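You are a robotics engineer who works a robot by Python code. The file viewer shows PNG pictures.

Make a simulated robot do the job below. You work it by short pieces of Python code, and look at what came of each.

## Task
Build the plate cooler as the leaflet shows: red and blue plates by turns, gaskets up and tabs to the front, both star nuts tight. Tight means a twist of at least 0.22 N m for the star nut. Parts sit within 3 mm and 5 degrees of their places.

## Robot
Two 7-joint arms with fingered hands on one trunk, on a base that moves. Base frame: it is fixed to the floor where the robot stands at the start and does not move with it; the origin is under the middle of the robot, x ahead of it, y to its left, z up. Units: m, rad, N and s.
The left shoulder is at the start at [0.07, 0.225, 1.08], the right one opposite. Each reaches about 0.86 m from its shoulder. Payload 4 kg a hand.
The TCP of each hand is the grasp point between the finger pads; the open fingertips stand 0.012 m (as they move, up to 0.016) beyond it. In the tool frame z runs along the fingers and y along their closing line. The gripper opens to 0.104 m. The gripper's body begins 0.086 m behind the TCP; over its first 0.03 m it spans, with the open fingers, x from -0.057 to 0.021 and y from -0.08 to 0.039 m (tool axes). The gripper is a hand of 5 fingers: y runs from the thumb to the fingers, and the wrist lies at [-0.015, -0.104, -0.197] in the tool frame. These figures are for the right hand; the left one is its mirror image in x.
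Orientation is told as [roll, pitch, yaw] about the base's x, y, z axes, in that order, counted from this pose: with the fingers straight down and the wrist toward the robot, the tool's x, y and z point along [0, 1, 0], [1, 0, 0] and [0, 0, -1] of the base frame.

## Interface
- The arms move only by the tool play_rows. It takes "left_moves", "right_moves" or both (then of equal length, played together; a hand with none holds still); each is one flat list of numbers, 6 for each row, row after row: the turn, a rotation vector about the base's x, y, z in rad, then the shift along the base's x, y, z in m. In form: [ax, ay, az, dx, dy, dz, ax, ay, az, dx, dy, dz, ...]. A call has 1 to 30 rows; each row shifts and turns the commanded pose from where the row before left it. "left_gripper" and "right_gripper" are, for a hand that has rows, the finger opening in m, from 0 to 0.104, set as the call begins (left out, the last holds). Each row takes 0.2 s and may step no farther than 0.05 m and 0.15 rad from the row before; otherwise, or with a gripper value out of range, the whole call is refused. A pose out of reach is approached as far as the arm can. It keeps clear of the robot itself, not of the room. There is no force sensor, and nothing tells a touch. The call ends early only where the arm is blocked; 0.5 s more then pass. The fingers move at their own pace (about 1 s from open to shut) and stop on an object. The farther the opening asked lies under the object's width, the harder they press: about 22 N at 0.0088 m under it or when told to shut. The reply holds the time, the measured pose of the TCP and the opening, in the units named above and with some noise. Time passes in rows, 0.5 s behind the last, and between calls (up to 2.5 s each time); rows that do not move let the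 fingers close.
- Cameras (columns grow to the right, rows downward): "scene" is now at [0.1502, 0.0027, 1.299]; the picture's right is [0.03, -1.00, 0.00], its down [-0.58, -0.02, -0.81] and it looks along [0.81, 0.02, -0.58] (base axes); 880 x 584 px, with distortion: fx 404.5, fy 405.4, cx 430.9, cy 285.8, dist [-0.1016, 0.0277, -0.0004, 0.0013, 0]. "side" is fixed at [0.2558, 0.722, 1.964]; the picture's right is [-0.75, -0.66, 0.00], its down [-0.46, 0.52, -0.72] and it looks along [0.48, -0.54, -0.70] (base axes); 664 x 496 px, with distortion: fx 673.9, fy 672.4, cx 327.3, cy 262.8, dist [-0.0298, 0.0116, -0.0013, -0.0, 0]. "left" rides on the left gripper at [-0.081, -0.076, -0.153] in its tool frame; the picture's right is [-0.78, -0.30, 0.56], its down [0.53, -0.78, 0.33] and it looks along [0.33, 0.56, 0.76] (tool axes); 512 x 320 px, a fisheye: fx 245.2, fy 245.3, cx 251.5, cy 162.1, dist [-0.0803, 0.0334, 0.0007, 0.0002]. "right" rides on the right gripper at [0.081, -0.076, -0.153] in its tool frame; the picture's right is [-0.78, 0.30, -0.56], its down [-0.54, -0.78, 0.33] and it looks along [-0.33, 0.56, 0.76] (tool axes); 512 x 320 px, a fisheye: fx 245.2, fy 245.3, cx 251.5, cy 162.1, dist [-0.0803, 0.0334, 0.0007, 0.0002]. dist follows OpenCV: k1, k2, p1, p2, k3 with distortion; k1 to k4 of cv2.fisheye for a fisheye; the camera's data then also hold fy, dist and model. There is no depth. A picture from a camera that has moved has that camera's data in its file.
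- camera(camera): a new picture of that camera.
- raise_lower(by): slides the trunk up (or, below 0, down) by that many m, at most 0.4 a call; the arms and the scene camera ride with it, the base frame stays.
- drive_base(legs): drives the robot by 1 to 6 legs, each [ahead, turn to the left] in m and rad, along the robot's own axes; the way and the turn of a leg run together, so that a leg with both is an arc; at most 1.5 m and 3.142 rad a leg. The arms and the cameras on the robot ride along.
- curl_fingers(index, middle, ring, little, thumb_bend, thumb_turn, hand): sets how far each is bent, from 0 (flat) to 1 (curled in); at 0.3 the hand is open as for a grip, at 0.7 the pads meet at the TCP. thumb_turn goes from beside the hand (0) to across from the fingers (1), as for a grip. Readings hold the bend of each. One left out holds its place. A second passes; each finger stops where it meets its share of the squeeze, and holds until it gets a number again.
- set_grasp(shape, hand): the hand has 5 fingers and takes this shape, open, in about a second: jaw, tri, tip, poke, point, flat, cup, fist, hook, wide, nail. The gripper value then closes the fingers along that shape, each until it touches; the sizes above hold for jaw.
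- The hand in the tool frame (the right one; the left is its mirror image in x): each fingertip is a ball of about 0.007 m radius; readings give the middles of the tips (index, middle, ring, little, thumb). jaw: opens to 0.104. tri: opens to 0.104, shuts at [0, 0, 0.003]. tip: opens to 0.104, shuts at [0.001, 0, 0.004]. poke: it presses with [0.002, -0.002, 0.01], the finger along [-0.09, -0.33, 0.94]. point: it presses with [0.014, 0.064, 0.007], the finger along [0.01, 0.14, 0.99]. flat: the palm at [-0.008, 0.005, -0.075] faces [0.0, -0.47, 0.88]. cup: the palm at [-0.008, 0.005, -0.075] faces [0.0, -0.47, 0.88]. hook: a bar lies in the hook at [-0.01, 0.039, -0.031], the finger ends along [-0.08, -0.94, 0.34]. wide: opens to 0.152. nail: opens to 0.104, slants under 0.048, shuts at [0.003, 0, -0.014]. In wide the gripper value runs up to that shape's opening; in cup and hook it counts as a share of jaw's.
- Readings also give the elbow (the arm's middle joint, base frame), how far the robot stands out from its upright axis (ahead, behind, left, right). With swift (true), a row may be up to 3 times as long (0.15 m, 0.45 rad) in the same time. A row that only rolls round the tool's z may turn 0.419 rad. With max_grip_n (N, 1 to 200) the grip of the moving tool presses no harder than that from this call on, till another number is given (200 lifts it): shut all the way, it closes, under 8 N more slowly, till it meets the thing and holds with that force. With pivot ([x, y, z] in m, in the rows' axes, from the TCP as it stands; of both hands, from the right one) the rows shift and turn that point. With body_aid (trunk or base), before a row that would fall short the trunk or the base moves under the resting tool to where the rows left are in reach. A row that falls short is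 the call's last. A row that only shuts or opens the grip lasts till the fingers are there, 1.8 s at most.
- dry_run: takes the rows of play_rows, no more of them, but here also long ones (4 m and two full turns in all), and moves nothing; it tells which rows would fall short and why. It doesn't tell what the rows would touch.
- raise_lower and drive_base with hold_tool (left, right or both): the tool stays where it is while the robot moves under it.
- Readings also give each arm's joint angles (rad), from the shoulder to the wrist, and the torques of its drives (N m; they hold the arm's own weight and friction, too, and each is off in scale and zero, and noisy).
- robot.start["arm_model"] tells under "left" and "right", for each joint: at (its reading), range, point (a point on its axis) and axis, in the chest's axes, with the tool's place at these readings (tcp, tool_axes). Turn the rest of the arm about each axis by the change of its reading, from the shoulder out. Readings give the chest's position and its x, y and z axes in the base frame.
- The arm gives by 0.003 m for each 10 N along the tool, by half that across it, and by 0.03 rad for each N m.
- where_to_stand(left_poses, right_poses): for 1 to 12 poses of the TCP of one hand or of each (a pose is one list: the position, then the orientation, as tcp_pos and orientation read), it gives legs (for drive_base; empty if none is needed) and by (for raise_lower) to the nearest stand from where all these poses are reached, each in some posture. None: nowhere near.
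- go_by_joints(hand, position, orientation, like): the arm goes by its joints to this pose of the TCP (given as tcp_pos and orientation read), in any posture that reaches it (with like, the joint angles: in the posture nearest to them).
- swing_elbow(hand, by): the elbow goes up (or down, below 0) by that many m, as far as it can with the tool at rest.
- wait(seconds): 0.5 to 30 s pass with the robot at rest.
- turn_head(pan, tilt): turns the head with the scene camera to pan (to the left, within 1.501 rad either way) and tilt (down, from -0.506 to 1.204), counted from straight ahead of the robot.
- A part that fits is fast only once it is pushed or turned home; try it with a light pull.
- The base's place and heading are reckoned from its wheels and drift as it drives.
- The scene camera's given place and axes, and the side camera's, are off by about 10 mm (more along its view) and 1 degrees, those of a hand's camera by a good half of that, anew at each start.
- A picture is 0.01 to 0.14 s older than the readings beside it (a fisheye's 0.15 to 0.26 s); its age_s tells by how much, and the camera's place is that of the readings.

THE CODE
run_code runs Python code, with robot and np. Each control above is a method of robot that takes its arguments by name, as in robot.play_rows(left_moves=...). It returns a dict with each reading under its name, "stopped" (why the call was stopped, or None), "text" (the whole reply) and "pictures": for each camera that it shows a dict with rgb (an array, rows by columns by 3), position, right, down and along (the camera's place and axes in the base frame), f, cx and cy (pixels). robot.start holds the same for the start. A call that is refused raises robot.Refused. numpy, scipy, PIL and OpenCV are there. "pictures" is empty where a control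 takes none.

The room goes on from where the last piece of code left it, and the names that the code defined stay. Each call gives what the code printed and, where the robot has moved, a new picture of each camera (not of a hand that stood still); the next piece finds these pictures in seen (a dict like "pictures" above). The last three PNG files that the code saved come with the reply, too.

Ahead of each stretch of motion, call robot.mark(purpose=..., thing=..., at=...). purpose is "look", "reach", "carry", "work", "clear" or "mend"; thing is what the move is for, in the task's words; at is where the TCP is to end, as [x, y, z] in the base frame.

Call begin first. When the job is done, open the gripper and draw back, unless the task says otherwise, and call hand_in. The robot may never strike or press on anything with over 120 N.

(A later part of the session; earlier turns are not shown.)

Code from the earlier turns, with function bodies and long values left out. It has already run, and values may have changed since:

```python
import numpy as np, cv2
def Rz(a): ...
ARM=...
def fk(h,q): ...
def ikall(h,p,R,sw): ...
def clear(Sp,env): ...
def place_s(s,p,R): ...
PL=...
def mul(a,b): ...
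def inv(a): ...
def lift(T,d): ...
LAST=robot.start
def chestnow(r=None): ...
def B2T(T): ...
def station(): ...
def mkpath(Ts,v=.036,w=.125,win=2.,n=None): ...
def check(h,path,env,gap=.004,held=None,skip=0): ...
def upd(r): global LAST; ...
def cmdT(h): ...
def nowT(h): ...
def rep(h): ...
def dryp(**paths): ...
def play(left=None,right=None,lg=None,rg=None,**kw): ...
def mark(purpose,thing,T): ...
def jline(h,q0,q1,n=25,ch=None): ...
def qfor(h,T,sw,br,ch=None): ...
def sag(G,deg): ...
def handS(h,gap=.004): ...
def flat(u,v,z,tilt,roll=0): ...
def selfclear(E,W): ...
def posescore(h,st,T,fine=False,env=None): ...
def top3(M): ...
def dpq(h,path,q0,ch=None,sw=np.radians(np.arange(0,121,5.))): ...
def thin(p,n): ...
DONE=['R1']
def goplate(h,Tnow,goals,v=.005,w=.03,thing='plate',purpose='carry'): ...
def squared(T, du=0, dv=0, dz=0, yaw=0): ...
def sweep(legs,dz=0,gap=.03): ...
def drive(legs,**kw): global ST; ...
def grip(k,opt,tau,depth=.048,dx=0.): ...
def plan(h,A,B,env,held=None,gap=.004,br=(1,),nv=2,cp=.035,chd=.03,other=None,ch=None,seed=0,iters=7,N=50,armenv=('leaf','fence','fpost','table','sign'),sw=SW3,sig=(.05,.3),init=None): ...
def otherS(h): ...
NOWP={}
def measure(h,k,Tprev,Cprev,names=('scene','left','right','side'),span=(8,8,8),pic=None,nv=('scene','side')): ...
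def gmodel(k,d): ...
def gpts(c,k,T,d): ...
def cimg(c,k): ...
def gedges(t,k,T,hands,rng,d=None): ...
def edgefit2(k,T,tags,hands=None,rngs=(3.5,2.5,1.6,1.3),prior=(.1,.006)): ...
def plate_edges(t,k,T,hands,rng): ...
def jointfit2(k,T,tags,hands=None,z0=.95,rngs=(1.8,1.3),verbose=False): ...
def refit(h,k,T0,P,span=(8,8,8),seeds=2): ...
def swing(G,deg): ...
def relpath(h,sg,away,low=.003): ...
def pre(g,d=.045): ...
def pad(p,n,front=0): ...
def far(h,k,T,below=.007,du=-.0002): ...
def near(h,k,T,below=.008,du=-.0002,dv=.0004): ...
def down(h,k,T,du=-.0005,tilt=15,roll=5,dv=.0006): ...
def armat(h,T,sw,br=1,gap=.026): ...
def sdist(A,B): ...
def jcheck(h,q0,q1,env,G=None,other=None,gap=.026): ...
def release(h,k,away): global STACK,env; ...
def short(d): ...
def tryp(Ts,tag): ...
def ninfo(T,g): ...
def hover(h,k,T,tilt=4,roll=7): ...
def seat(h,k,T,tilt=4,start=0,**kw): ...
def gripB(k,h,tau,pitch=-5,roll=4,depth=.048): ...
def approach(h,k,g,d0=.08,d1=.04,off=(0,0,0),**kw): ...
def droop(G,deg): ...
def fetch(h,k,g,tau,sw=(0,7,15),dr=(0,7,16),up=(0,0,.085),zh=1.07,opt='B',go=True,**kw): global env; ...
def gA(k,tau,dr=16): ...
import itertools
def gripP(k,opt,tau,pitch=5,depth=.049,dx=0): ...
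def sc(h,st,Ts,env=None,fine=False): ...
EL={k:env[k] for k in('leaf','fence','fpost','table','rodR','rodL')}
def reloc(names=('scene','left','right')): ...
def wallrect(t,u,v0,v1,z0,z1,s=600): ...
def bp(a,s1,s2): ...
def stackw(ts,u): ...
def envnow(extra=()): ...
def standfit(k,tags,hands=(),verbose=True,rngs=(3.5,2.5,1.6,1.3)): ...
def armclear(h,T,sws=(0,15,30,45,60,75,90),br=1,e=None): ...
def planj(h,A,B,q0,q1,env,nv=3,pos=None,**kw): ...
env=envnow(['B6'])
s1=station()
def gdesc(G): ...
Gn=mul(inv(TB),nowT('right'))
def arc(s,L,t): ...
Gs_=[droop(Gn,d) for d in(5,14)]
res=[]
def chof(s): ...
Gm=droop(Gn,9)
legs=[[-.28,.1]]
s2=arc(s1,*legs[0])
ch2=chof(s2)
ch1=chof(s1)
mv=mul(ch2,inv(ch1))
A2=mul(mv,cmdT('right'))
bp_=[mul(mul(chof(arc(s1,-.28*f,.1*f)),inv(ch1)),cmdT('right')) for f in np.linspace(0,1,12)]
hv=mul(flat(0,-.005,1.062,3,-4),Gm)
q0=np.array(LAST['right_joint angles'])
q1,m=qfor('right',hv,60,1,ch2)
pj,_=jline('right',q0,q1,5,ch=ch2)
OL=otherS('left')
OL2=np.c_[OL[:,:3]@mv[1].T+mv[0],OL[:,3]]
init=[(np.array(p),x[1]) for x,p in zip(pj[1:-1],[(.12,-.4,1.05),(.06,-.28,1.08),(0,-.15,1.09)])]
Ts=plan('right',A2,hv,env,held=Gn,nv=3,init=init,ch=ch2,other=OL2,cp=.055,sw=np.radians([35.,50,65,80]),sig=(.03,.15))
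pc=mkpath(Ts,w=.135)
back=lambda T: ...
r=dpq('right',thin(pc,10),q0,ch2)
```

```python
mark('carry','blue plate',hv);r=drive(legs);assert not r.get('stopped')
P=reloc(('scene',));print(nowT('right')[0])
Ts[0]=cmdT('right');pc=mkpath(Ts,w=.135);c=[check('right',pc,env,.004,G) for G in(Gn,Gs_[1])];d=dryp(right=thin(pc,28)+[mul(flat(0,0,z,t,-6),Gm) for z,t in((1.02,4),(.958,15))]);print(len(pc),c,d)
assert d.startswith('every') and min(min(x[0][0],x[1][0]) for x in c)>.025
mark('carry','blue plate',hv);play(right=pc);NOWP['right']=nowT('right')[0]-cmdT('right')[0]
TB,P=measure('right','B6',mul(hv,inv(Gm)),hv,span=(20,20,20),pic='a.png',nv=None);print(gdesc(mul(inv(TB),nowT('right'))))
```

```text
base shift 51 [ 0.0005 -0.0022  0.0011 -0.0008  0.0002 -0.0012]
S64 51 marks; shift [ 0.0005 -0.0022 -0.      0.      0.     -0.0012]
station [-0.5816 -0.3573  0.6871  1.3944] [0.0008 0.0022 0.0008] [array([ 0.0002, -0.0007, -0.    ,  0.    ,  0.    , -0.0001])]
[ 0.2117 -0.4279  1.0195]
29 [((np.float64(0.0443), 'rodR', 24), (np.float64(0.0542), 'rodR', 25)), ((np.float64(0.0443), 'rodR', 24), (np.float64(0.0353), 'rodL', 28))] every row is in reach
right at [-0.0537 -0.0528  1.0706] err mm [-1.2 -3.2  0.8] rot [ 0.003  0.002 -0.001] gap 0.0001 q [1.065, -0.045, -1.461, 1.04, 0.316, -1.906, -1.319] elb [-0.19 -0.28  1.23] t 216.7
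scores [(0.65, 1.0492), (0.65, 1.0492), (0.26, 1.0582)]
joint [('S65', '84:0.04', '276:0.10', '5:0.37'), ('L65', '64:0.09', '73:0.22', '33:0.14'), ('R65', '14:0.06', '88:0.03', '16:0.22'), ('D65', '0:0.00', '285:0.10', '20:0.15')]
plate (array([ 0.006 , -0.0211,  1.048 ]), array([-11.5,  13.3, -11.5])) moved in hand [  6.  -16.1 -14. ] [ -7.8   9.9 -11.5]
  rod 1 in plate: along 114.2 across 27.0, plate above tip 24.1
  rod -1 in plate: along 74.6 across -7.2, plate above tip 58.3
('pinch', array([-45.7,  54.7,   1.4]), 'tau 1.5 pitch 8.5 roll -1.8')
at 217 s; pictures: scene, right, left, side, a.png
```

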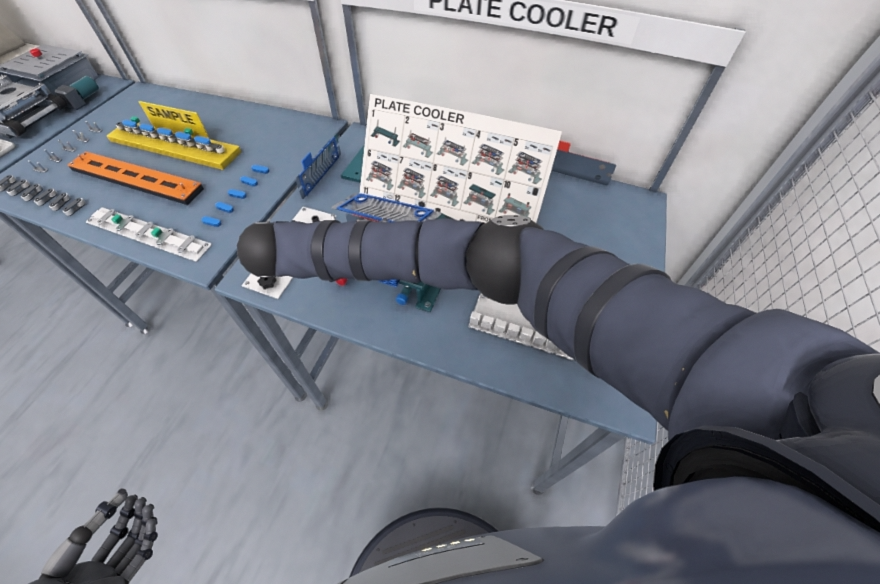

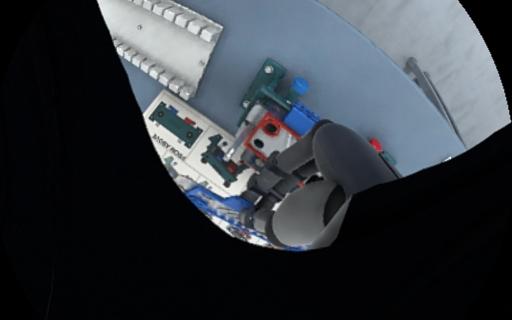

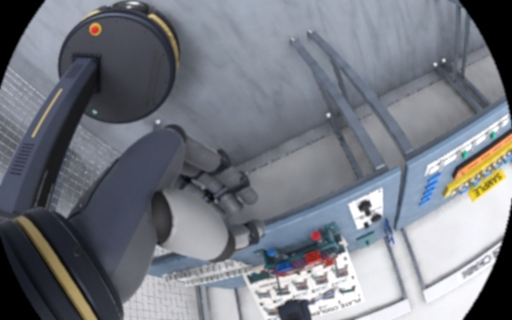

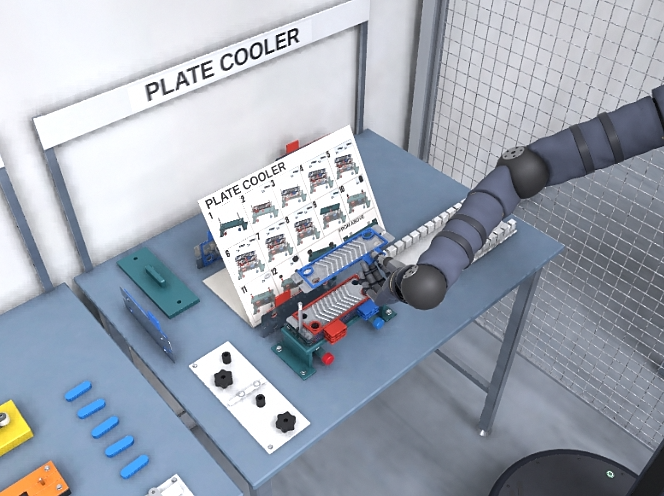

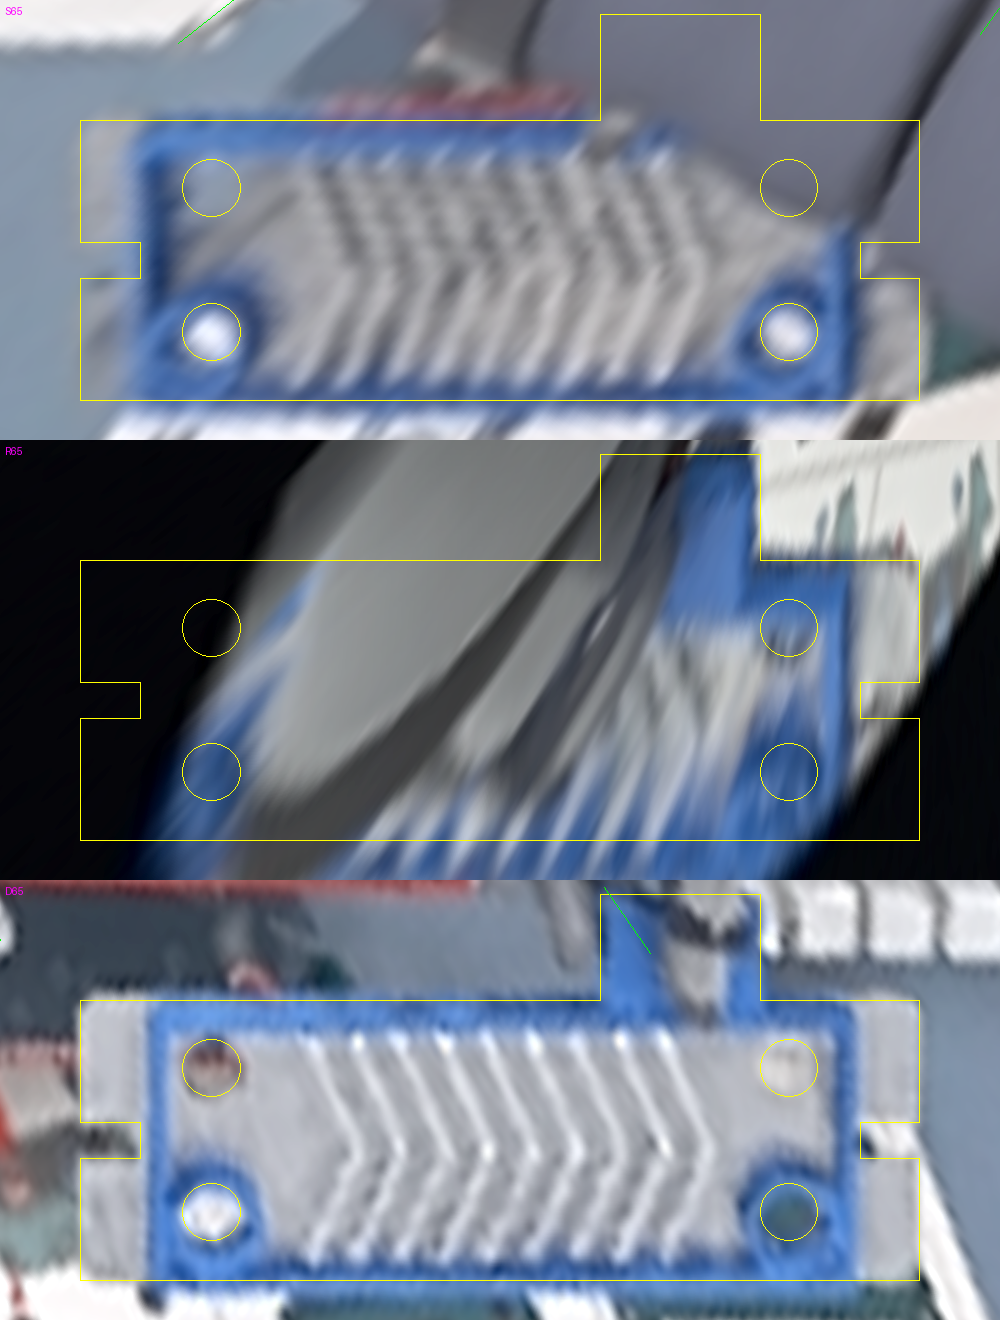

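```python
def armnow(h,r=(.052,.042)):
    ch=B2T(chestnow());_,_,Pj,_=fk(h,LAST[h+'_joint angles']);w=lambda x:ch[0]+ch[1]@x;S,E,W=w(Pj[1]),w(Pj[3]),w(Pj[5]);t=np.linspace(0,1,12)[:,None]
    return np.r_[np.c_[S+(E-S)*t,np.full(12,r[0])],np.c_[E+(W-E)*t,np.full(12,r[1])]]
def handsnow(): return [np.r_[place_s(handS(h,LAST[h+'_finger_gap']+.003),*nowT(h)),armnow(h)] for h in ARM]
gq=squared(flat(0,0,1.025,4,-7),-.0004,-.0005)
a=goplate('right',TB,[flat(0,-.004,1.04,6,-8),gq],v=[.012,.007],w=.06,thing='blue plate')
TB,P=measure('right','B6',TB,a,span=(8,8,8),pic='a.png',nv=None);print(gdesc(mul(inv(TB),nowT('right'))))
```

```text
8 rows (np.float64(0.0557), 'tabB', 8) every row is in reach
right at [-0.0545 -0.0426  1.0364] err mm [-0.1 -0.9  1.1] rot [-0.002  0.006  0.   ] gap 0.0001 q [1.019, 0.019, -1.641, 1.148, 0.18, -1.752, -1.22] elb [-0.18 -0.3   1.22] t 219.2
scores [(0.73, 1.0272), (0.73, 1.0272), (0.72, 1.0271)]
joint [('S66', '90:0.04', '285:0.11', '11:0.56'), ('L66', '50:0.08', '0:0.00', '29:0.12'), ('R66', '84:0.06', '92:0.21', '20:0.14'), ('D66', '0:0.00', '285:0.09', '11:0.13')]
plate (array([-0.0004,  0.001 ,  1.0259]), array([-7.2,  3.4,  0.2])) moved in hand [-1.  -0.9  0.6] [-0.2 -0.6  0.5]
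  rod 1 in plate: along 94.1 across -1.1, plate above tip 9.5
  rod -1 in plate: along 96.2 across 0.3, plate above tip 33.6
('pinch', array([-44.2,  54.6,   1.7]), 'tau 1.8 pitch 7.7 roll -1.8')
at 219 s; pictures: scene, right, side, a.png
```

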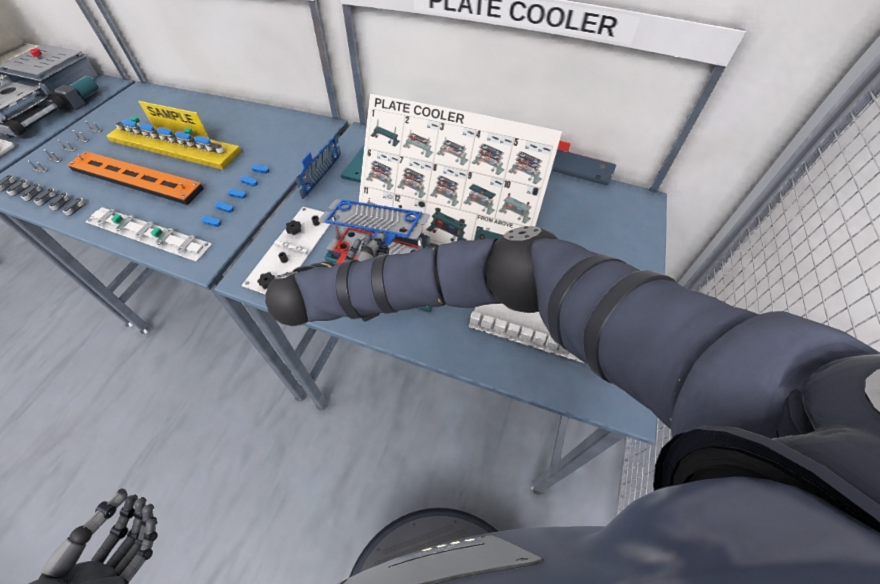

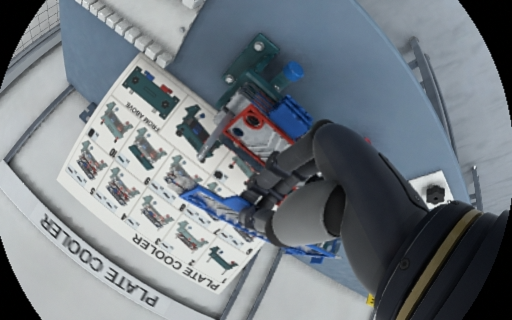

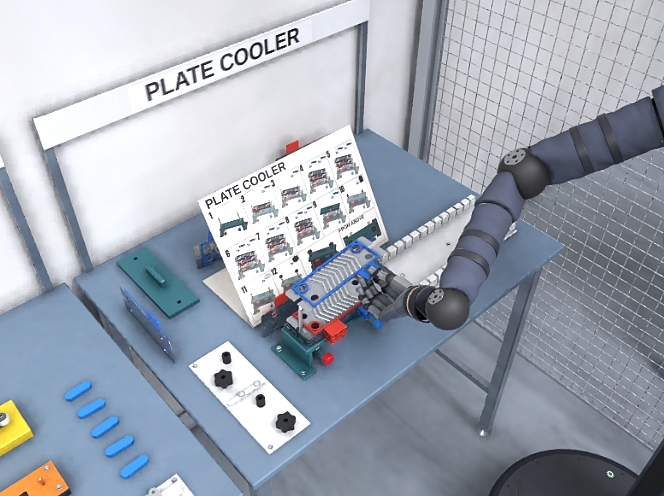

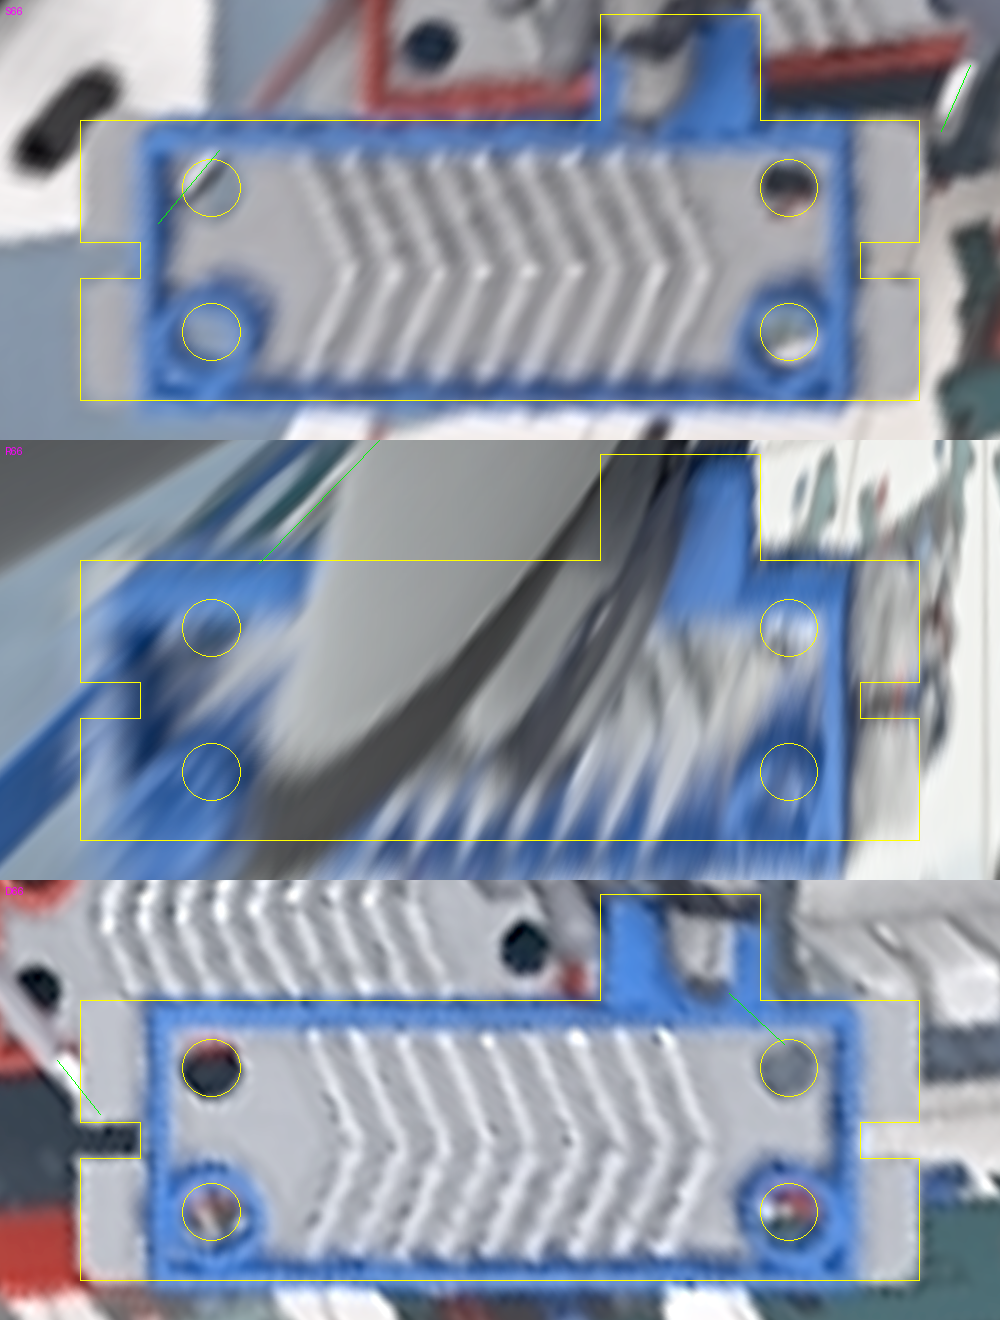

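```python
TB,P=seat('right','B6',TB,start=1,tilt=4)
```

```text
5 rows (np.float64(0.0406), 'tabB', 5) every row is in reach
right at [-0.0565 -0.0468  1.0205] err mm [-1.8 -4.   1.7] rot [-0.005  0.007 -0.001] gap 0.0001 q [0.993, 0.002, -1.648, 1.098, 0.168, -1.724, -1.203] elb [-0.19 -0.3   1.21] t 220.6
scores [(0.77, 1.0095), (0.76, 1.0095), (0.76, 1.0095)]
joint [('S67', '92:0.04', '285:0.12', '2:0.12'), ('L67', '52:0.10', '0:0.00', '19:0.10'), ('R67', '88:0.06', '90:0.38', '19:0.16'), ('D67', '0:0.00', '285:0.11', '10:0.11')]
plate (array([-0.001 , -0.0015,  1.0084]), array([-7.5,  3.5, -0.3])) moved in hand [ 1.1  2.1 -1.6] [-0.2  0.1 -0.1]
  rod 1 in plate: along 96.7 across -1.0, plate above tip -8.7
  rod -1 in plate: along 93.7 across -1.1, plate above tip 16.1
5 rows (np.float64(0.0213), 'tabB', 5) every row is in reach
right at [-0.0554 -0.0441  0.9973] err mm [-1.3 -2.3  2.6] rot [-0.004  0.007  0.001] gap 0.0001 q [0.96, -0.031, -1.662, 1.002, 0.15, -1.66, -1.187] elb [-0.2 -0.3  1.2] t 222.1
scores [(0.76, 0.9846), (0.75, 0.9847), (0.74, 0.9846)]
joint [('S68', '94:0.04', '285:0.10', '8:0.32'), ('L68', '52:0.09', '47:0.09', '13:0.19'), ('R68', '94:0.06', '72:0.31', '25:0.15'), ('D68', '0:0.00', '285:0.11', '15:0.29')]
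plate (array([0.0003, 0.001 , 0.9838]), array([-11.8,   0.7,   0.1])) moved in hand [ 0.3 -0.3 -1.5] [-4.3 -2.8  0.6]
  rod 1 in plate: along 95.4 across 0.1, plate above tip -40.3
  rod -1 in plate: along 97.5 across 0.6, plate above tip -0.7
NEAR NOT ON
at 222 s; pictures: scene, right, side, b.png
```

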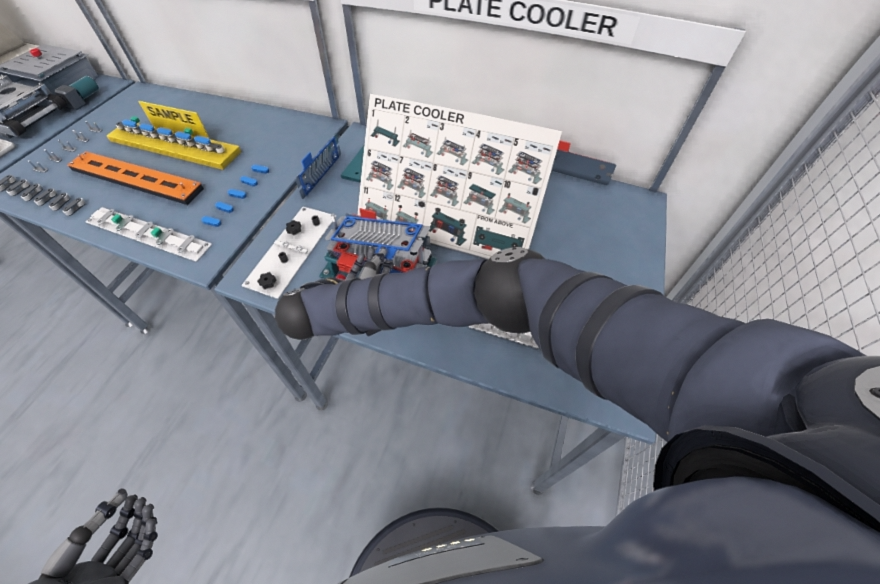

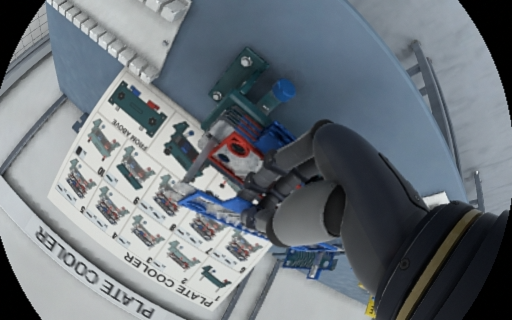

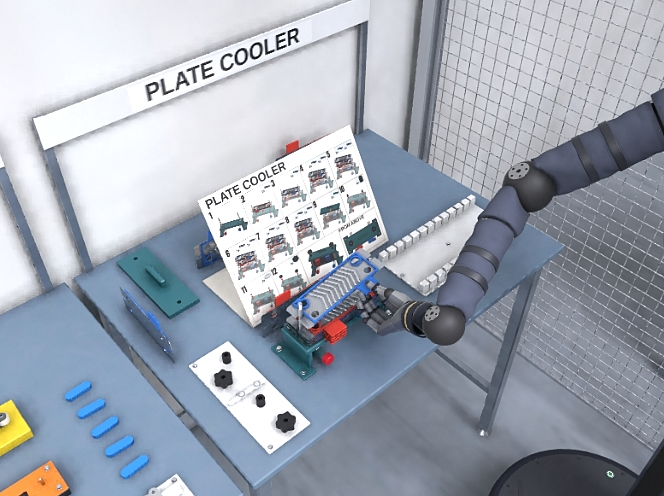

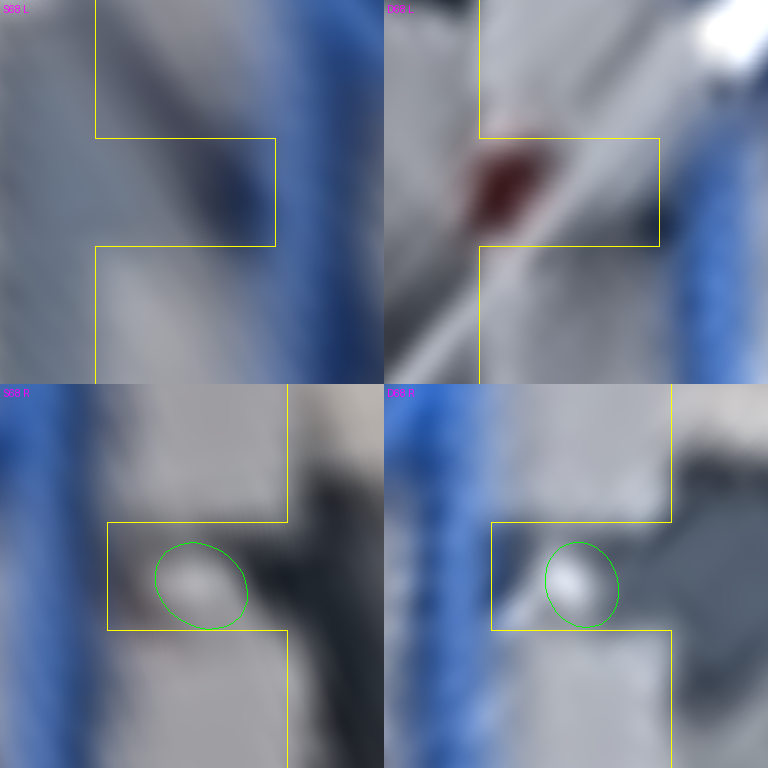

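```python
def nudge(h,k,T,d):
    a=cmdT(h);p=[a,lift(a,[d[0],d[1],0]),lift(a,d)];mark('carry',('red' if k[0]=='R' else 'blue')+' plate',p[-1]);play(**{h:p});return measure(h,k,T,a,span=(10,8,6))
TB,P=nudge('right','B6',TB,[-.0014,-.0005,-.002])
```

```text
right at [-0.0564 -0.045   0.9945] err mm [-1.  -2.8  1.8] rot [-0.004  0.008  0.   ] gap 0.0001 q [0.956, -0.033, -1.662, 0.998, 0.148, -1.66, -1.183] elb [-0.2  -0.29  1.2 ] t 222.9
scores [(0.76, 0.983), (0.75, 0.983), (0.75, 0.9831)]
joint [('S69', '94:0.04', '285:0.13', '9:0.40'), ('L69', '54:0.08', '47:0.07', '15:0.25'), ('R69', '94:0.06', '76:0.41', '23:0.22'), ('D69', '0:0.00', '285:0.11', '15:0.29')]
plate (array([-0.0002,  0.0002,  0.9819]), array([-11.4,   0.7,  -0.1])) moved in hand [0.5 0.2 0.9] [ 0.4  0.  -0.2]
  rod 1 in plate: along 96.1 across -0.1, plate above tip -41.6
  rod -1 in plate: along 96.5 across -0.3, plate above tip -3.6
at 223 s; pictures: scene, side, b.png
```

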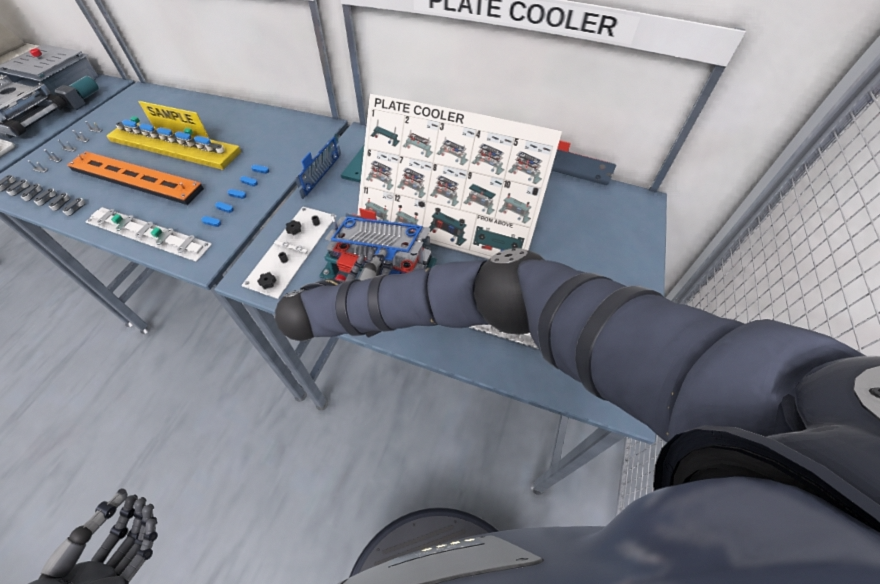

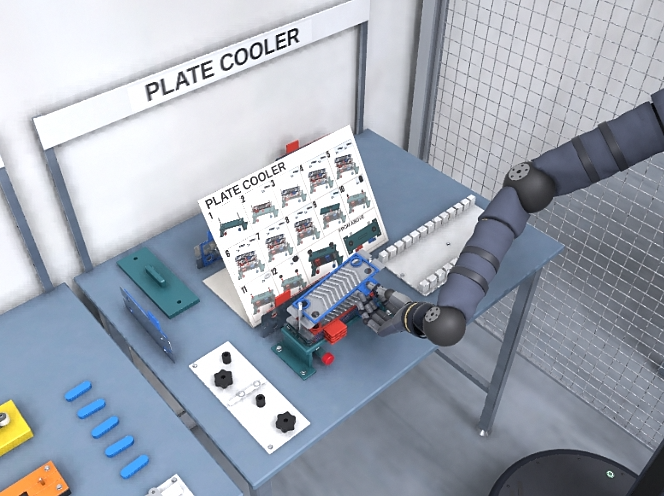

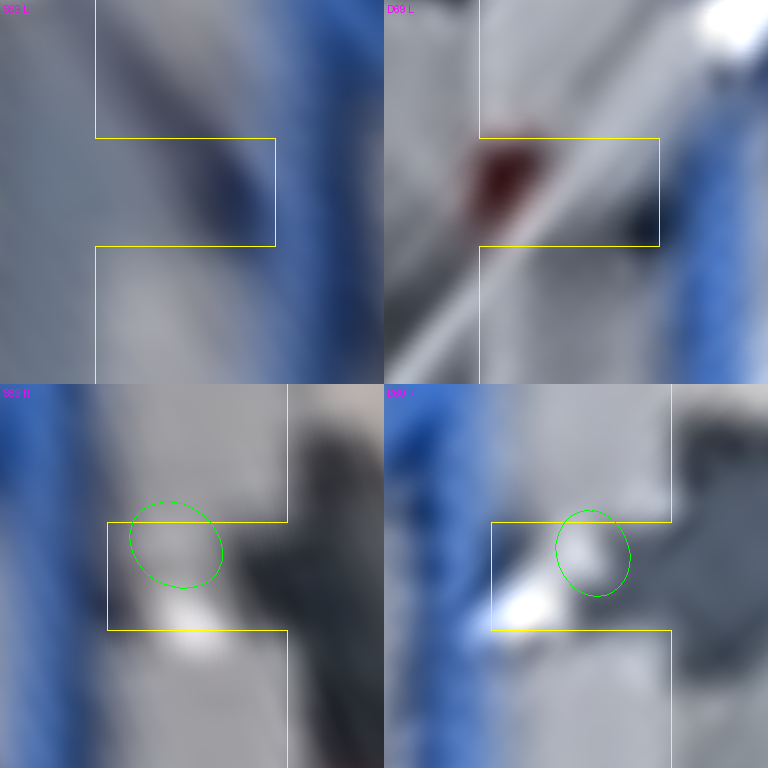

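```python
TB,P=down('right','B6',TB,du=-.0007,tilt=13,dv=.0005)
```

```text
6 rows (np.float64(0.0083), 'tabB', 6) every row is in reach
right at [-0.0555 -0.0456  0.9776] err mm [-1.4 -2.7  1.9] rot [-0.004  0.003  0.002] gap 0.0001 q [0.948, 0.045, -1.541, 1.096, 0.251, -1.573, -1.178] elb [-0.18 -0.31  1.2 ] t 224.6
scores [(0.72, 0.9652), (0.72, 0.9653), (0.72, 0.9652)]
joint [('S70', '96:0.06', '279:0.12', '16:0.35'), ('L70', '54:0.08', '35:0.20', '13:0.11'), ('R70', '84:0.07', '138:0.18', '27:0.21'), ('D70', '0:0.00', '285:0.10', '27:0.07')]
plate (array([ 0.    , -0.0016,  0.9643]), array([-6.6,  5. ,  0.1])) moved in hand [ 1.1 -1.3  6.2] [-1.5 -8.   1.2]
  rod 1 in plate: along 96.7 across -0.6, plate above tip -51.3
  rod -1 in plate: along 93.4 across 0.6, plate above tip -29.5
at 225 s; pictures: scene, right, side
```

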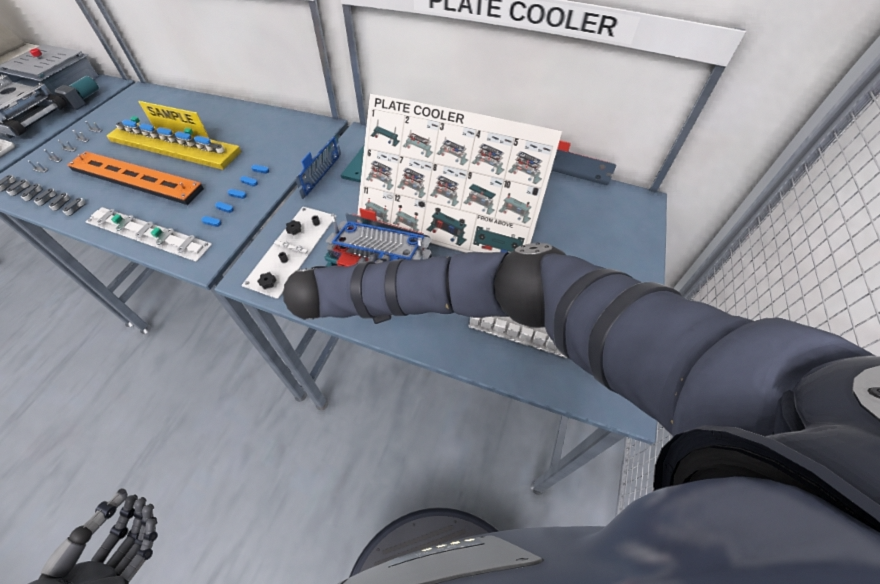

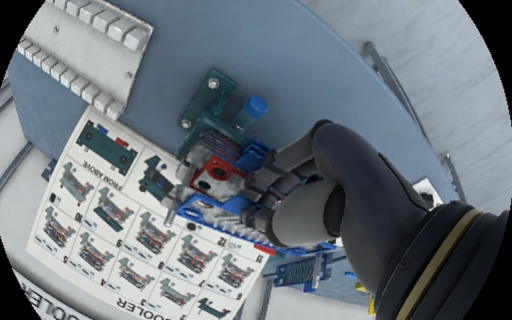

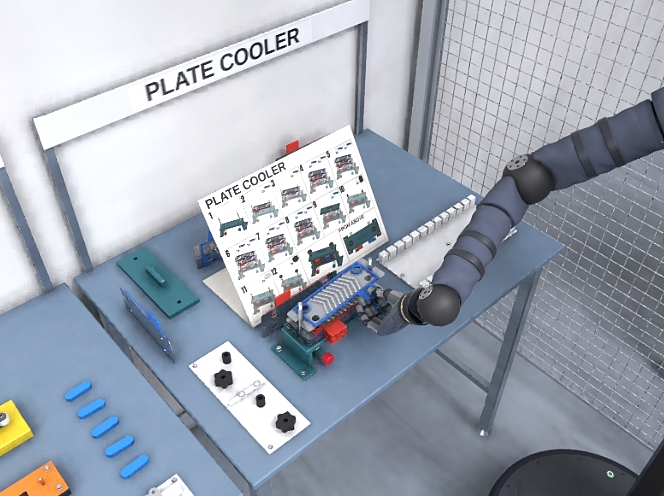

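```python
T=release('right','B6',[-.005,-.06,.025]);STACK=.911+.004*len(DONE);env=envnow()
```

```text
(np.float64(0.0021), 'tabB', 3) every row is in reach
right at [-0.0897 -0.1062  1.    ] err mm [-2.5 -3.2  2.3] rot [0.    0.004 0.002] gap 0.0113 q [0.908, 0.218, -1.548, 1.491, 0.23, -1.778, -1.098] elb [-0.16 -0.37  1.19] t 227.0
lies (array([-0.0011, -0.0008,  0.9392]), array([-0.1, -0.5,  0.2])) 0.79
  rod 1 in plate: along 95.2 across -1.5, plate above tip -65.4
  rod -1 in plate: along 93.6 across -0.7, plate above tip -65.2
at 227 s; pictures: scene, right, side, b.png
```

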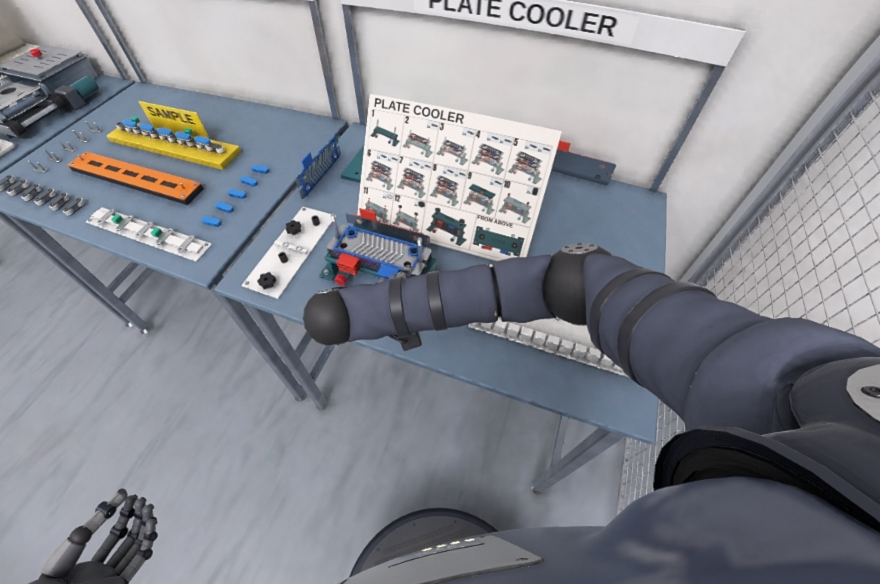

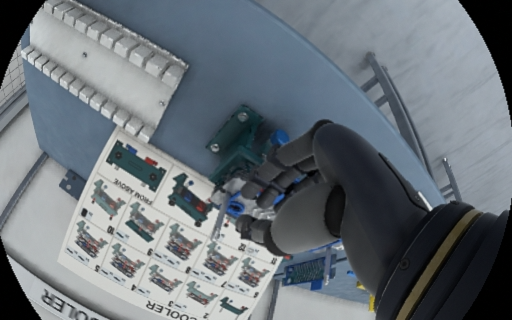

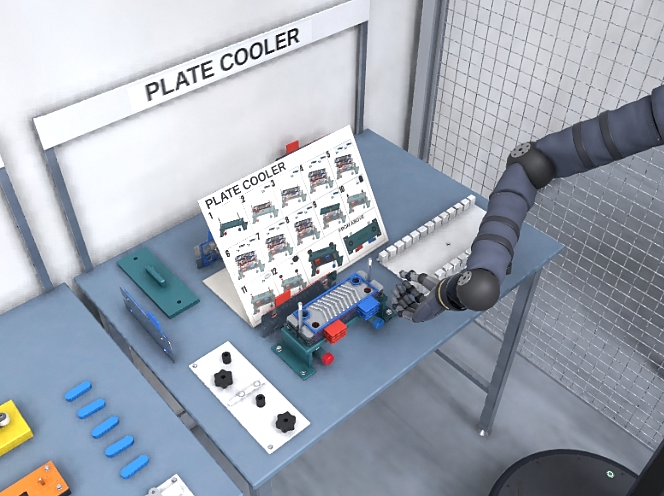

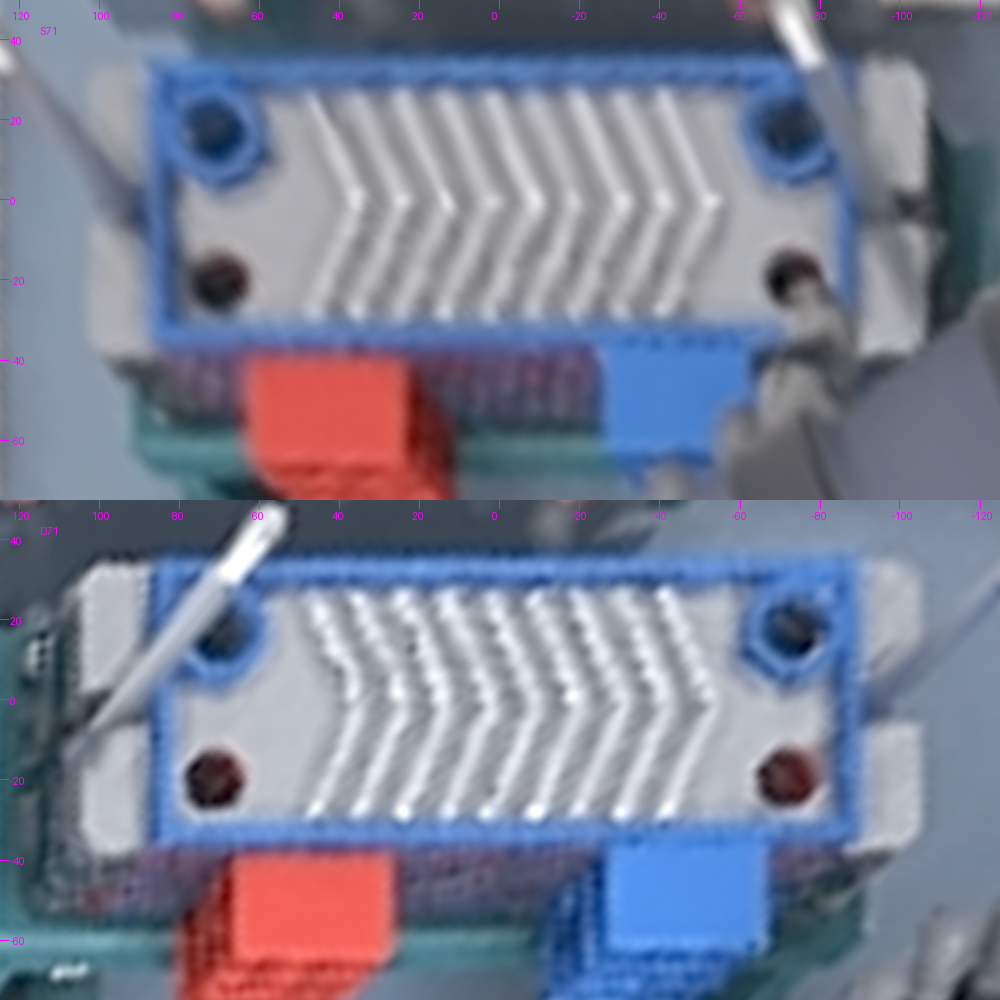

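```python
s2=station();print(np.round(s2,3));EB={k:env[k] for k in('leaf','fence','fpost','table','sign','wall','rodL','rodR','postR')}
for t,pi in itertools.product((-15,-22,-30),(8,13,18)):
    g=mul(PL['R5'],gripP('R5','A',t,pi,.049));s3=arc(s2,.28,-.1)[:3]+(1.29,)
    print(t,pi,[clear(place_s(handS('right',.018),*g),{a:env[a]})[0].round(4) for a in('wall','leaf','R5')],sc('right',s3,[g],EB))
for L,t,z in itertools.product((.25,.28,.31),(-.2,-.1,0),(1.27,1.31)):
    s3=arc(s2,L,t)[:3]+(z,);g=mul(PL['R5'],gripP('R5','A',-22,13,.049));o=[]
    for tt,sg_ in((-22,16),(-10,16),(-15,8)):
        Ge=sag(grip('R5','A',np.radians(tt),.049),sg_);o.append(sc('right',s3,[mul(flat(0,0,1.04,8,7),Ge),mul(flat(0,0,.962,15,3),Ge)],EL,True).round(2).tolist())
    print(L,t,z,np.round(s3,2),sc('right',s3,[g],EB).round(2),o)
```

```text
[-0.586 -0.359  0.687  1.393]
-15 8 [np.float64(-0.0025), np.float64(0.0673), np.float64(0.0091)] [0.4792 0.4792]
-15 13 [np.float64(0.0011), np.float64(0.054), np.float64(0.0081)] [0.3948 0.3948]
-15 18 [np.float64(0.0048), np.float64(0.0441), np.float64(0.0071)] [0.1748 0.3409]
-22 8 [np.float64(-0.0024), np.float64(0.0803), np.float64(0.0092)] [0.6293 0.6293]
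-22 13 [np.float64(0.0013), np.float64(0.0679), np.float64(0.0082)] [0.5407 0.5548]
-22 18 [np.float64(0.0049), np.float64(0.0585), np.float64(0.0072)] [0.2755 0.5005]
-30 8 [np.float64(-0.0023), np.float64(0.0911), np.float64(0.0084)] [0.4765 0.6435]
-30 13 [np.float64(0.0014), np.float64(0.079), np.float64(0.0077)] [0.7339 0.7349]
-30 18 [np.float64(0.0049), np.float64(0.0689), np.float64(0.0071)] [0.4469 0.6713]
0.25 -0.2 1.27 [-0.38 -0.22  0.49  1.27] [0.55 0.55] [[0.14, 0.14], [0.14, 0.14], [0.19, 0.19]]
0.25 -0.2 1.31 [-0.38 -0.22  0.49  1.31] [0.39 0.39] [[0.14, 0.14], [0.09, 0.09], [0.17, 0.17]]
0.25 -0.1 1.27 [-0.38 -0.21  0.59  1.27] [0.54 0.54] [[0.13, 0.13], [0.18, 0.18], [0.24, 0.24]]
0.25 -0.1 1.31 [-0.38 -0.21  0.59  1.31] [0.49 0.49] [[0.14, 0.14], [0.15, 0.15], [0.23, 0.23]]
0.25 0 1.27 [-0.39 -0.2   0.69  1.27] [0.52 0.52] [[0.11, 0.11], [0.21, 0.21], [0.25, 0.25]]
0.25 0 1.31 [-0.39 -0.2   0.69  1.31] [0.5 0.5] [[0.14, 0.14], [0.2, 0.2], [0.27, 0.27]]
0.28 -0.2 1.27 [-0.35 -0.2   0.49  1.27] [0.53 0.58] [[0.12, 0.12], [0.16, 0.16], [0.21, 0.21]]
0.28 -0.2 1.31 [-0.35 -0.2   0.49  1.31] [0.49 0.55] [[0.14, 0.14], [0.12, 0.12], [0.19, 0.19]]
0.28 -0.1 1.27 [-0.36 -0.19  0.59  1.27] [0.57 0.57] [[0.1, 0.1], [0.2, 0.2], [0.23, 0.23]]
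0.28 -0.1 1.31 [-0.36 -0.19  0.59  1.31] [0.54 0.54] [[0.14, 0.14], [0.18, 0.18], [0.22, 0.22]]
0.28 0 1.27 [-0.37 -0.18  0.69  1.27] [0.54 0.54] [[0.07, 0.07], [0.16, 0.16], [0.23, 0.23]]
0.28 0 1.31 [-0.37 -0.18  0.69  1.31] [0.52 0.52] [[0.13, 0.13], [0.16, 0.16], [0.28, 0.28]]
0.31 -0.2 1.27 [-0.33 -0.19  0.49  1.27] [0.44 0.6 ] [[0.08, 0.08], [0.17, 0.17], [0.22, 0.22]]
0.31 -0.2 1.31 [-0.33 -0.19  0.49  1.31] [0.39 0.58] [[0.13, 0.13], [0.14, 0.14], [0.19, 0.19]]
0.31 -0.1 1.27 [-0.34 -0.17  0.59  1.27] [0.5  0.58] [[0.05, 0.05], [0.15, 0.15], [0.22, 0.22]]
0.31 -0.1 1.31 [-0.34 -0.17  0.59  1.31] [0.46 0.56] [[0.12, 0.12], [0.13, 0.13], [0.25, 0.25]]
0.31 0 1.27 [-0.35 -0.16  0.69  1.27] [0.55 0.55] [[0.03, 0.03], [0.11, 0.11], [0.22, 0.22]]
0.31 0 1.31 [-0.35 -0.16  0.69  1.31] [0.53 0.53] [[0.1, 0.1], [0.11, 0.11], [0.22, 0.22]]
at 227 s; pictures: none, as the robot has not moved
```

```python
gR5=mul(PL['R5'],gripP('R5','A',-20,17,.049));legs=[[.25,0.]];dz=-.09
s3=arc(s2,.25,0)[:3]+(s2[3]+dz,);mv=mul(chof(s3),inv(chof(s2)));Wn=lift(pre(gR5,.09),[-.02,-.02,0]);W0=mul(inv(mv),Wn);print(Wn[0],W0[0])
q0=np.array(LAST['right_joint angles']);q1,m=qfor('right',W0,40,1);print(q0,q1,m,jcheck('right',q0,q1,env,None,otherS('left'),.016))
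Ts=planj('right',cmdT('right'),W0,q0,q1,env,nv=2,pos=[(0,-.25,1.05),(.12,-.4,1.08)],gap=.016,other=otherS('left'),chd=.045,sw=np.radians([35.,50,65,80]),sig=(.03,.15))
pr=mkpath(Ts,v=.042,w=.14);print(len(pr),check('right',pr,env,.016),dryp(right=thin(pr,28)+[mul(inv(mv),gR5)]))
for T in thin(pr,5): print(T[0].round(2),armclear('right',T,(10,35,60,85)))
```

```text
[ 0.4559 -0.3459  1.0151] [ 0.2627 -0.5045  1.1051]
[ 0.908  0.218 -1.548  1.491  0.23  -1.778 -1.098] [ 0.1069  0.9478  0.2296  1.38    0.6725 -0.7775  0.6743] 1.1332877157293468 {'hand': (np.float64(-0.0002), 'stack', 6), 'plate': (9, None, 0), 'arm': (np.float64(0.091), 'fence'), 'other': 0.323, 'dev': np.float64(0.118), 'z': (np.float64(0.921), np.float64(1.105)), 'rot': 3.49, 'dq': np.float64(1.78)}
plan rows 27 hand 0.046 plate None other 0.327 joint 0.24
28 ((np.float64(0.0414), 'tabB', 1), (9, None, 0)) every row is in reach
[-0.09 -0.1   1.  ] [(10, 0.232, 'tabB', 0.23), (35, 0.21, 'table', 0.29), (60, 0.231, 'tabB', 0.22), (85, 0.23, 'rodR', 0.26)]
[-0.04 -0.2   1.03] [(10, 0.211, 'table', 0.39), (35, 0.201, 'table', 0.3), (60, 0.232, 'rodR', 0.3), (85, 0.232, 'rodR', 0.41)]
[ 0.07 -0.32  1.06] [(10, 0.196, 'table', 0.56), (35, 0.173, 'fence', 0.57), (60, 0.124, 'fence', 0.57), (85, 0.117, 'fence', 0.57)]
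[ 0.18 -0.42  1.08] [(10, 0.201, 'fence', 0.82), (35, 0.119, 'fence', 0.82), (60, 0.068, 'fence', 0.82), (85, 0.056, 'fence', 0.82)]
[ 0.26 -0.5   1.11] [(10, 0.169, 'fence', 1.04), (35, 0.102, 'fence', 1.13), (60, 0.058, 'fence', 1.13), (85, 0.048, 'fence', 1.13)]
at 227 s; pictures: scene, side
```

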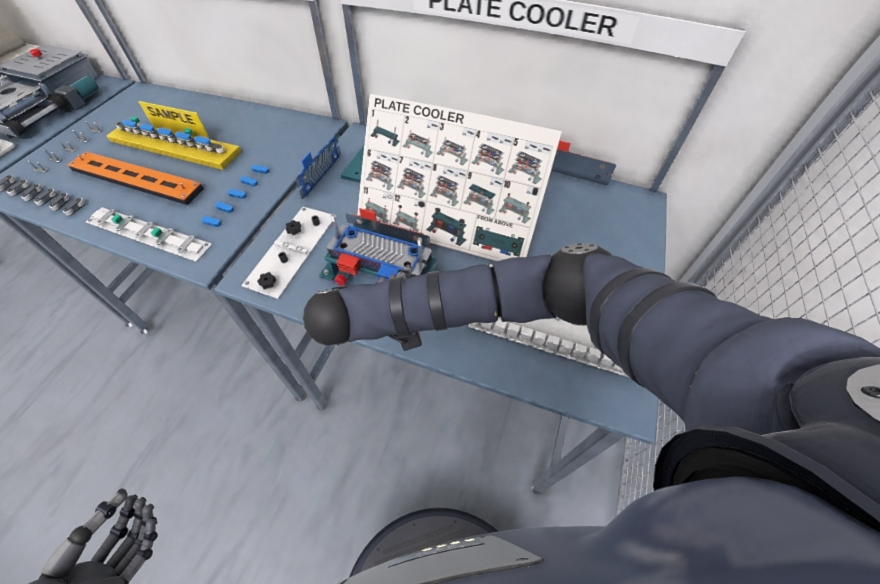

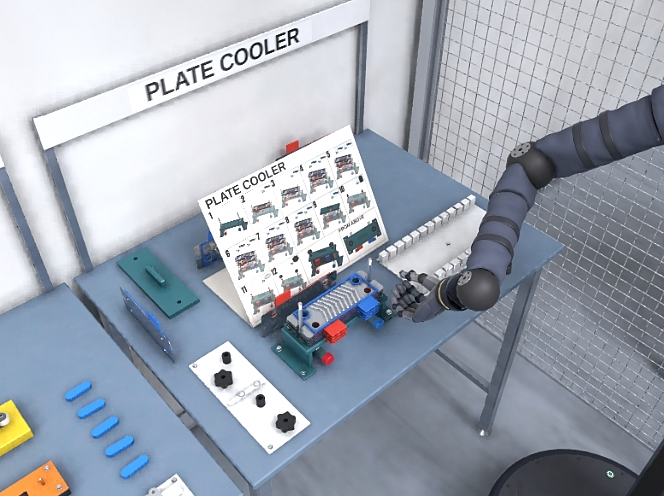

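```python
Ts[-1]=lift(W0,[-.035,0,.005]);pr=mkpath(Ts,v=.042,w=.14);c=check('right',pr,env,.016)[0];d=dryp(right=pr);print(c,d,armclear('right',Ts[-1],(35,60,85)));assert d.startswith('every') and c[0]>.03
mark('reach','red plate',gR5);play(right=pr,rg=.016)
w,_=sweep(legs,dz=dz);print(w);assert w[0]>.03
r=upd(robot.raise_lower(by=dz));r=drive(legs);assert not r.get('stopped')
P=reloc(('scene',));rep('right');rep('left')
```

```text
(np.float64(0.0414), 'tabB', 1) every row is in reach [(35, 0.087, 'fence', 0.96), (60, 0.038, 'fence', 0.96), (85, 0.026, 'fence', 0.87)]
right at [ 0.2246 -0.5095  1.1114] err mm [-3.  -5.   1.3] rot [ 0.001 -0.003  0.003] gap 0.0148 q [-0.3, 1.283, 0.164, 1.566, 0.635, -0.581, 1.234] elb [-0.19 -0.74  1.3 ] t 232.7
(np.float64(0.03747895125383725), 'leaf')
base shift 52 [ 0.     -0.0006  0.002   0.0007  0.0008 -0.0004]
S72 52 marks; shift [ 0.     -0.0006  0.      0.     -0.     -0.0004]
station [-0.388  -0.199   0.6858  1.305 ] [0.0017 0.0022 0.0027] [array([-0.0001, -0.0003,  0.    ,  0.    ,  0.    , -0.0002])]
right at [ 0.4234 -0.3495  1.0206] err mm [0. 0. 0.] rot [0. 0. 0.] gap 0.0148 q [-0.307, 1.288, 0.169, 1.566, 0.637, -0.581, 1.236] elb [ 0.   -0.58  1.22] t 236.6
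left at [-0.3711  0.2744  0.899 ] err mm [0. 0. 0.] rot [0. 0. 0.] gap 0.0101 q [-0.773, 0.33, 0.585, 2.042, -1.766, 1.073, -1.077] elb [-0.71 -0.02  1.07] t 236.6
at 237 s; pictures: scene, right, left, side
```

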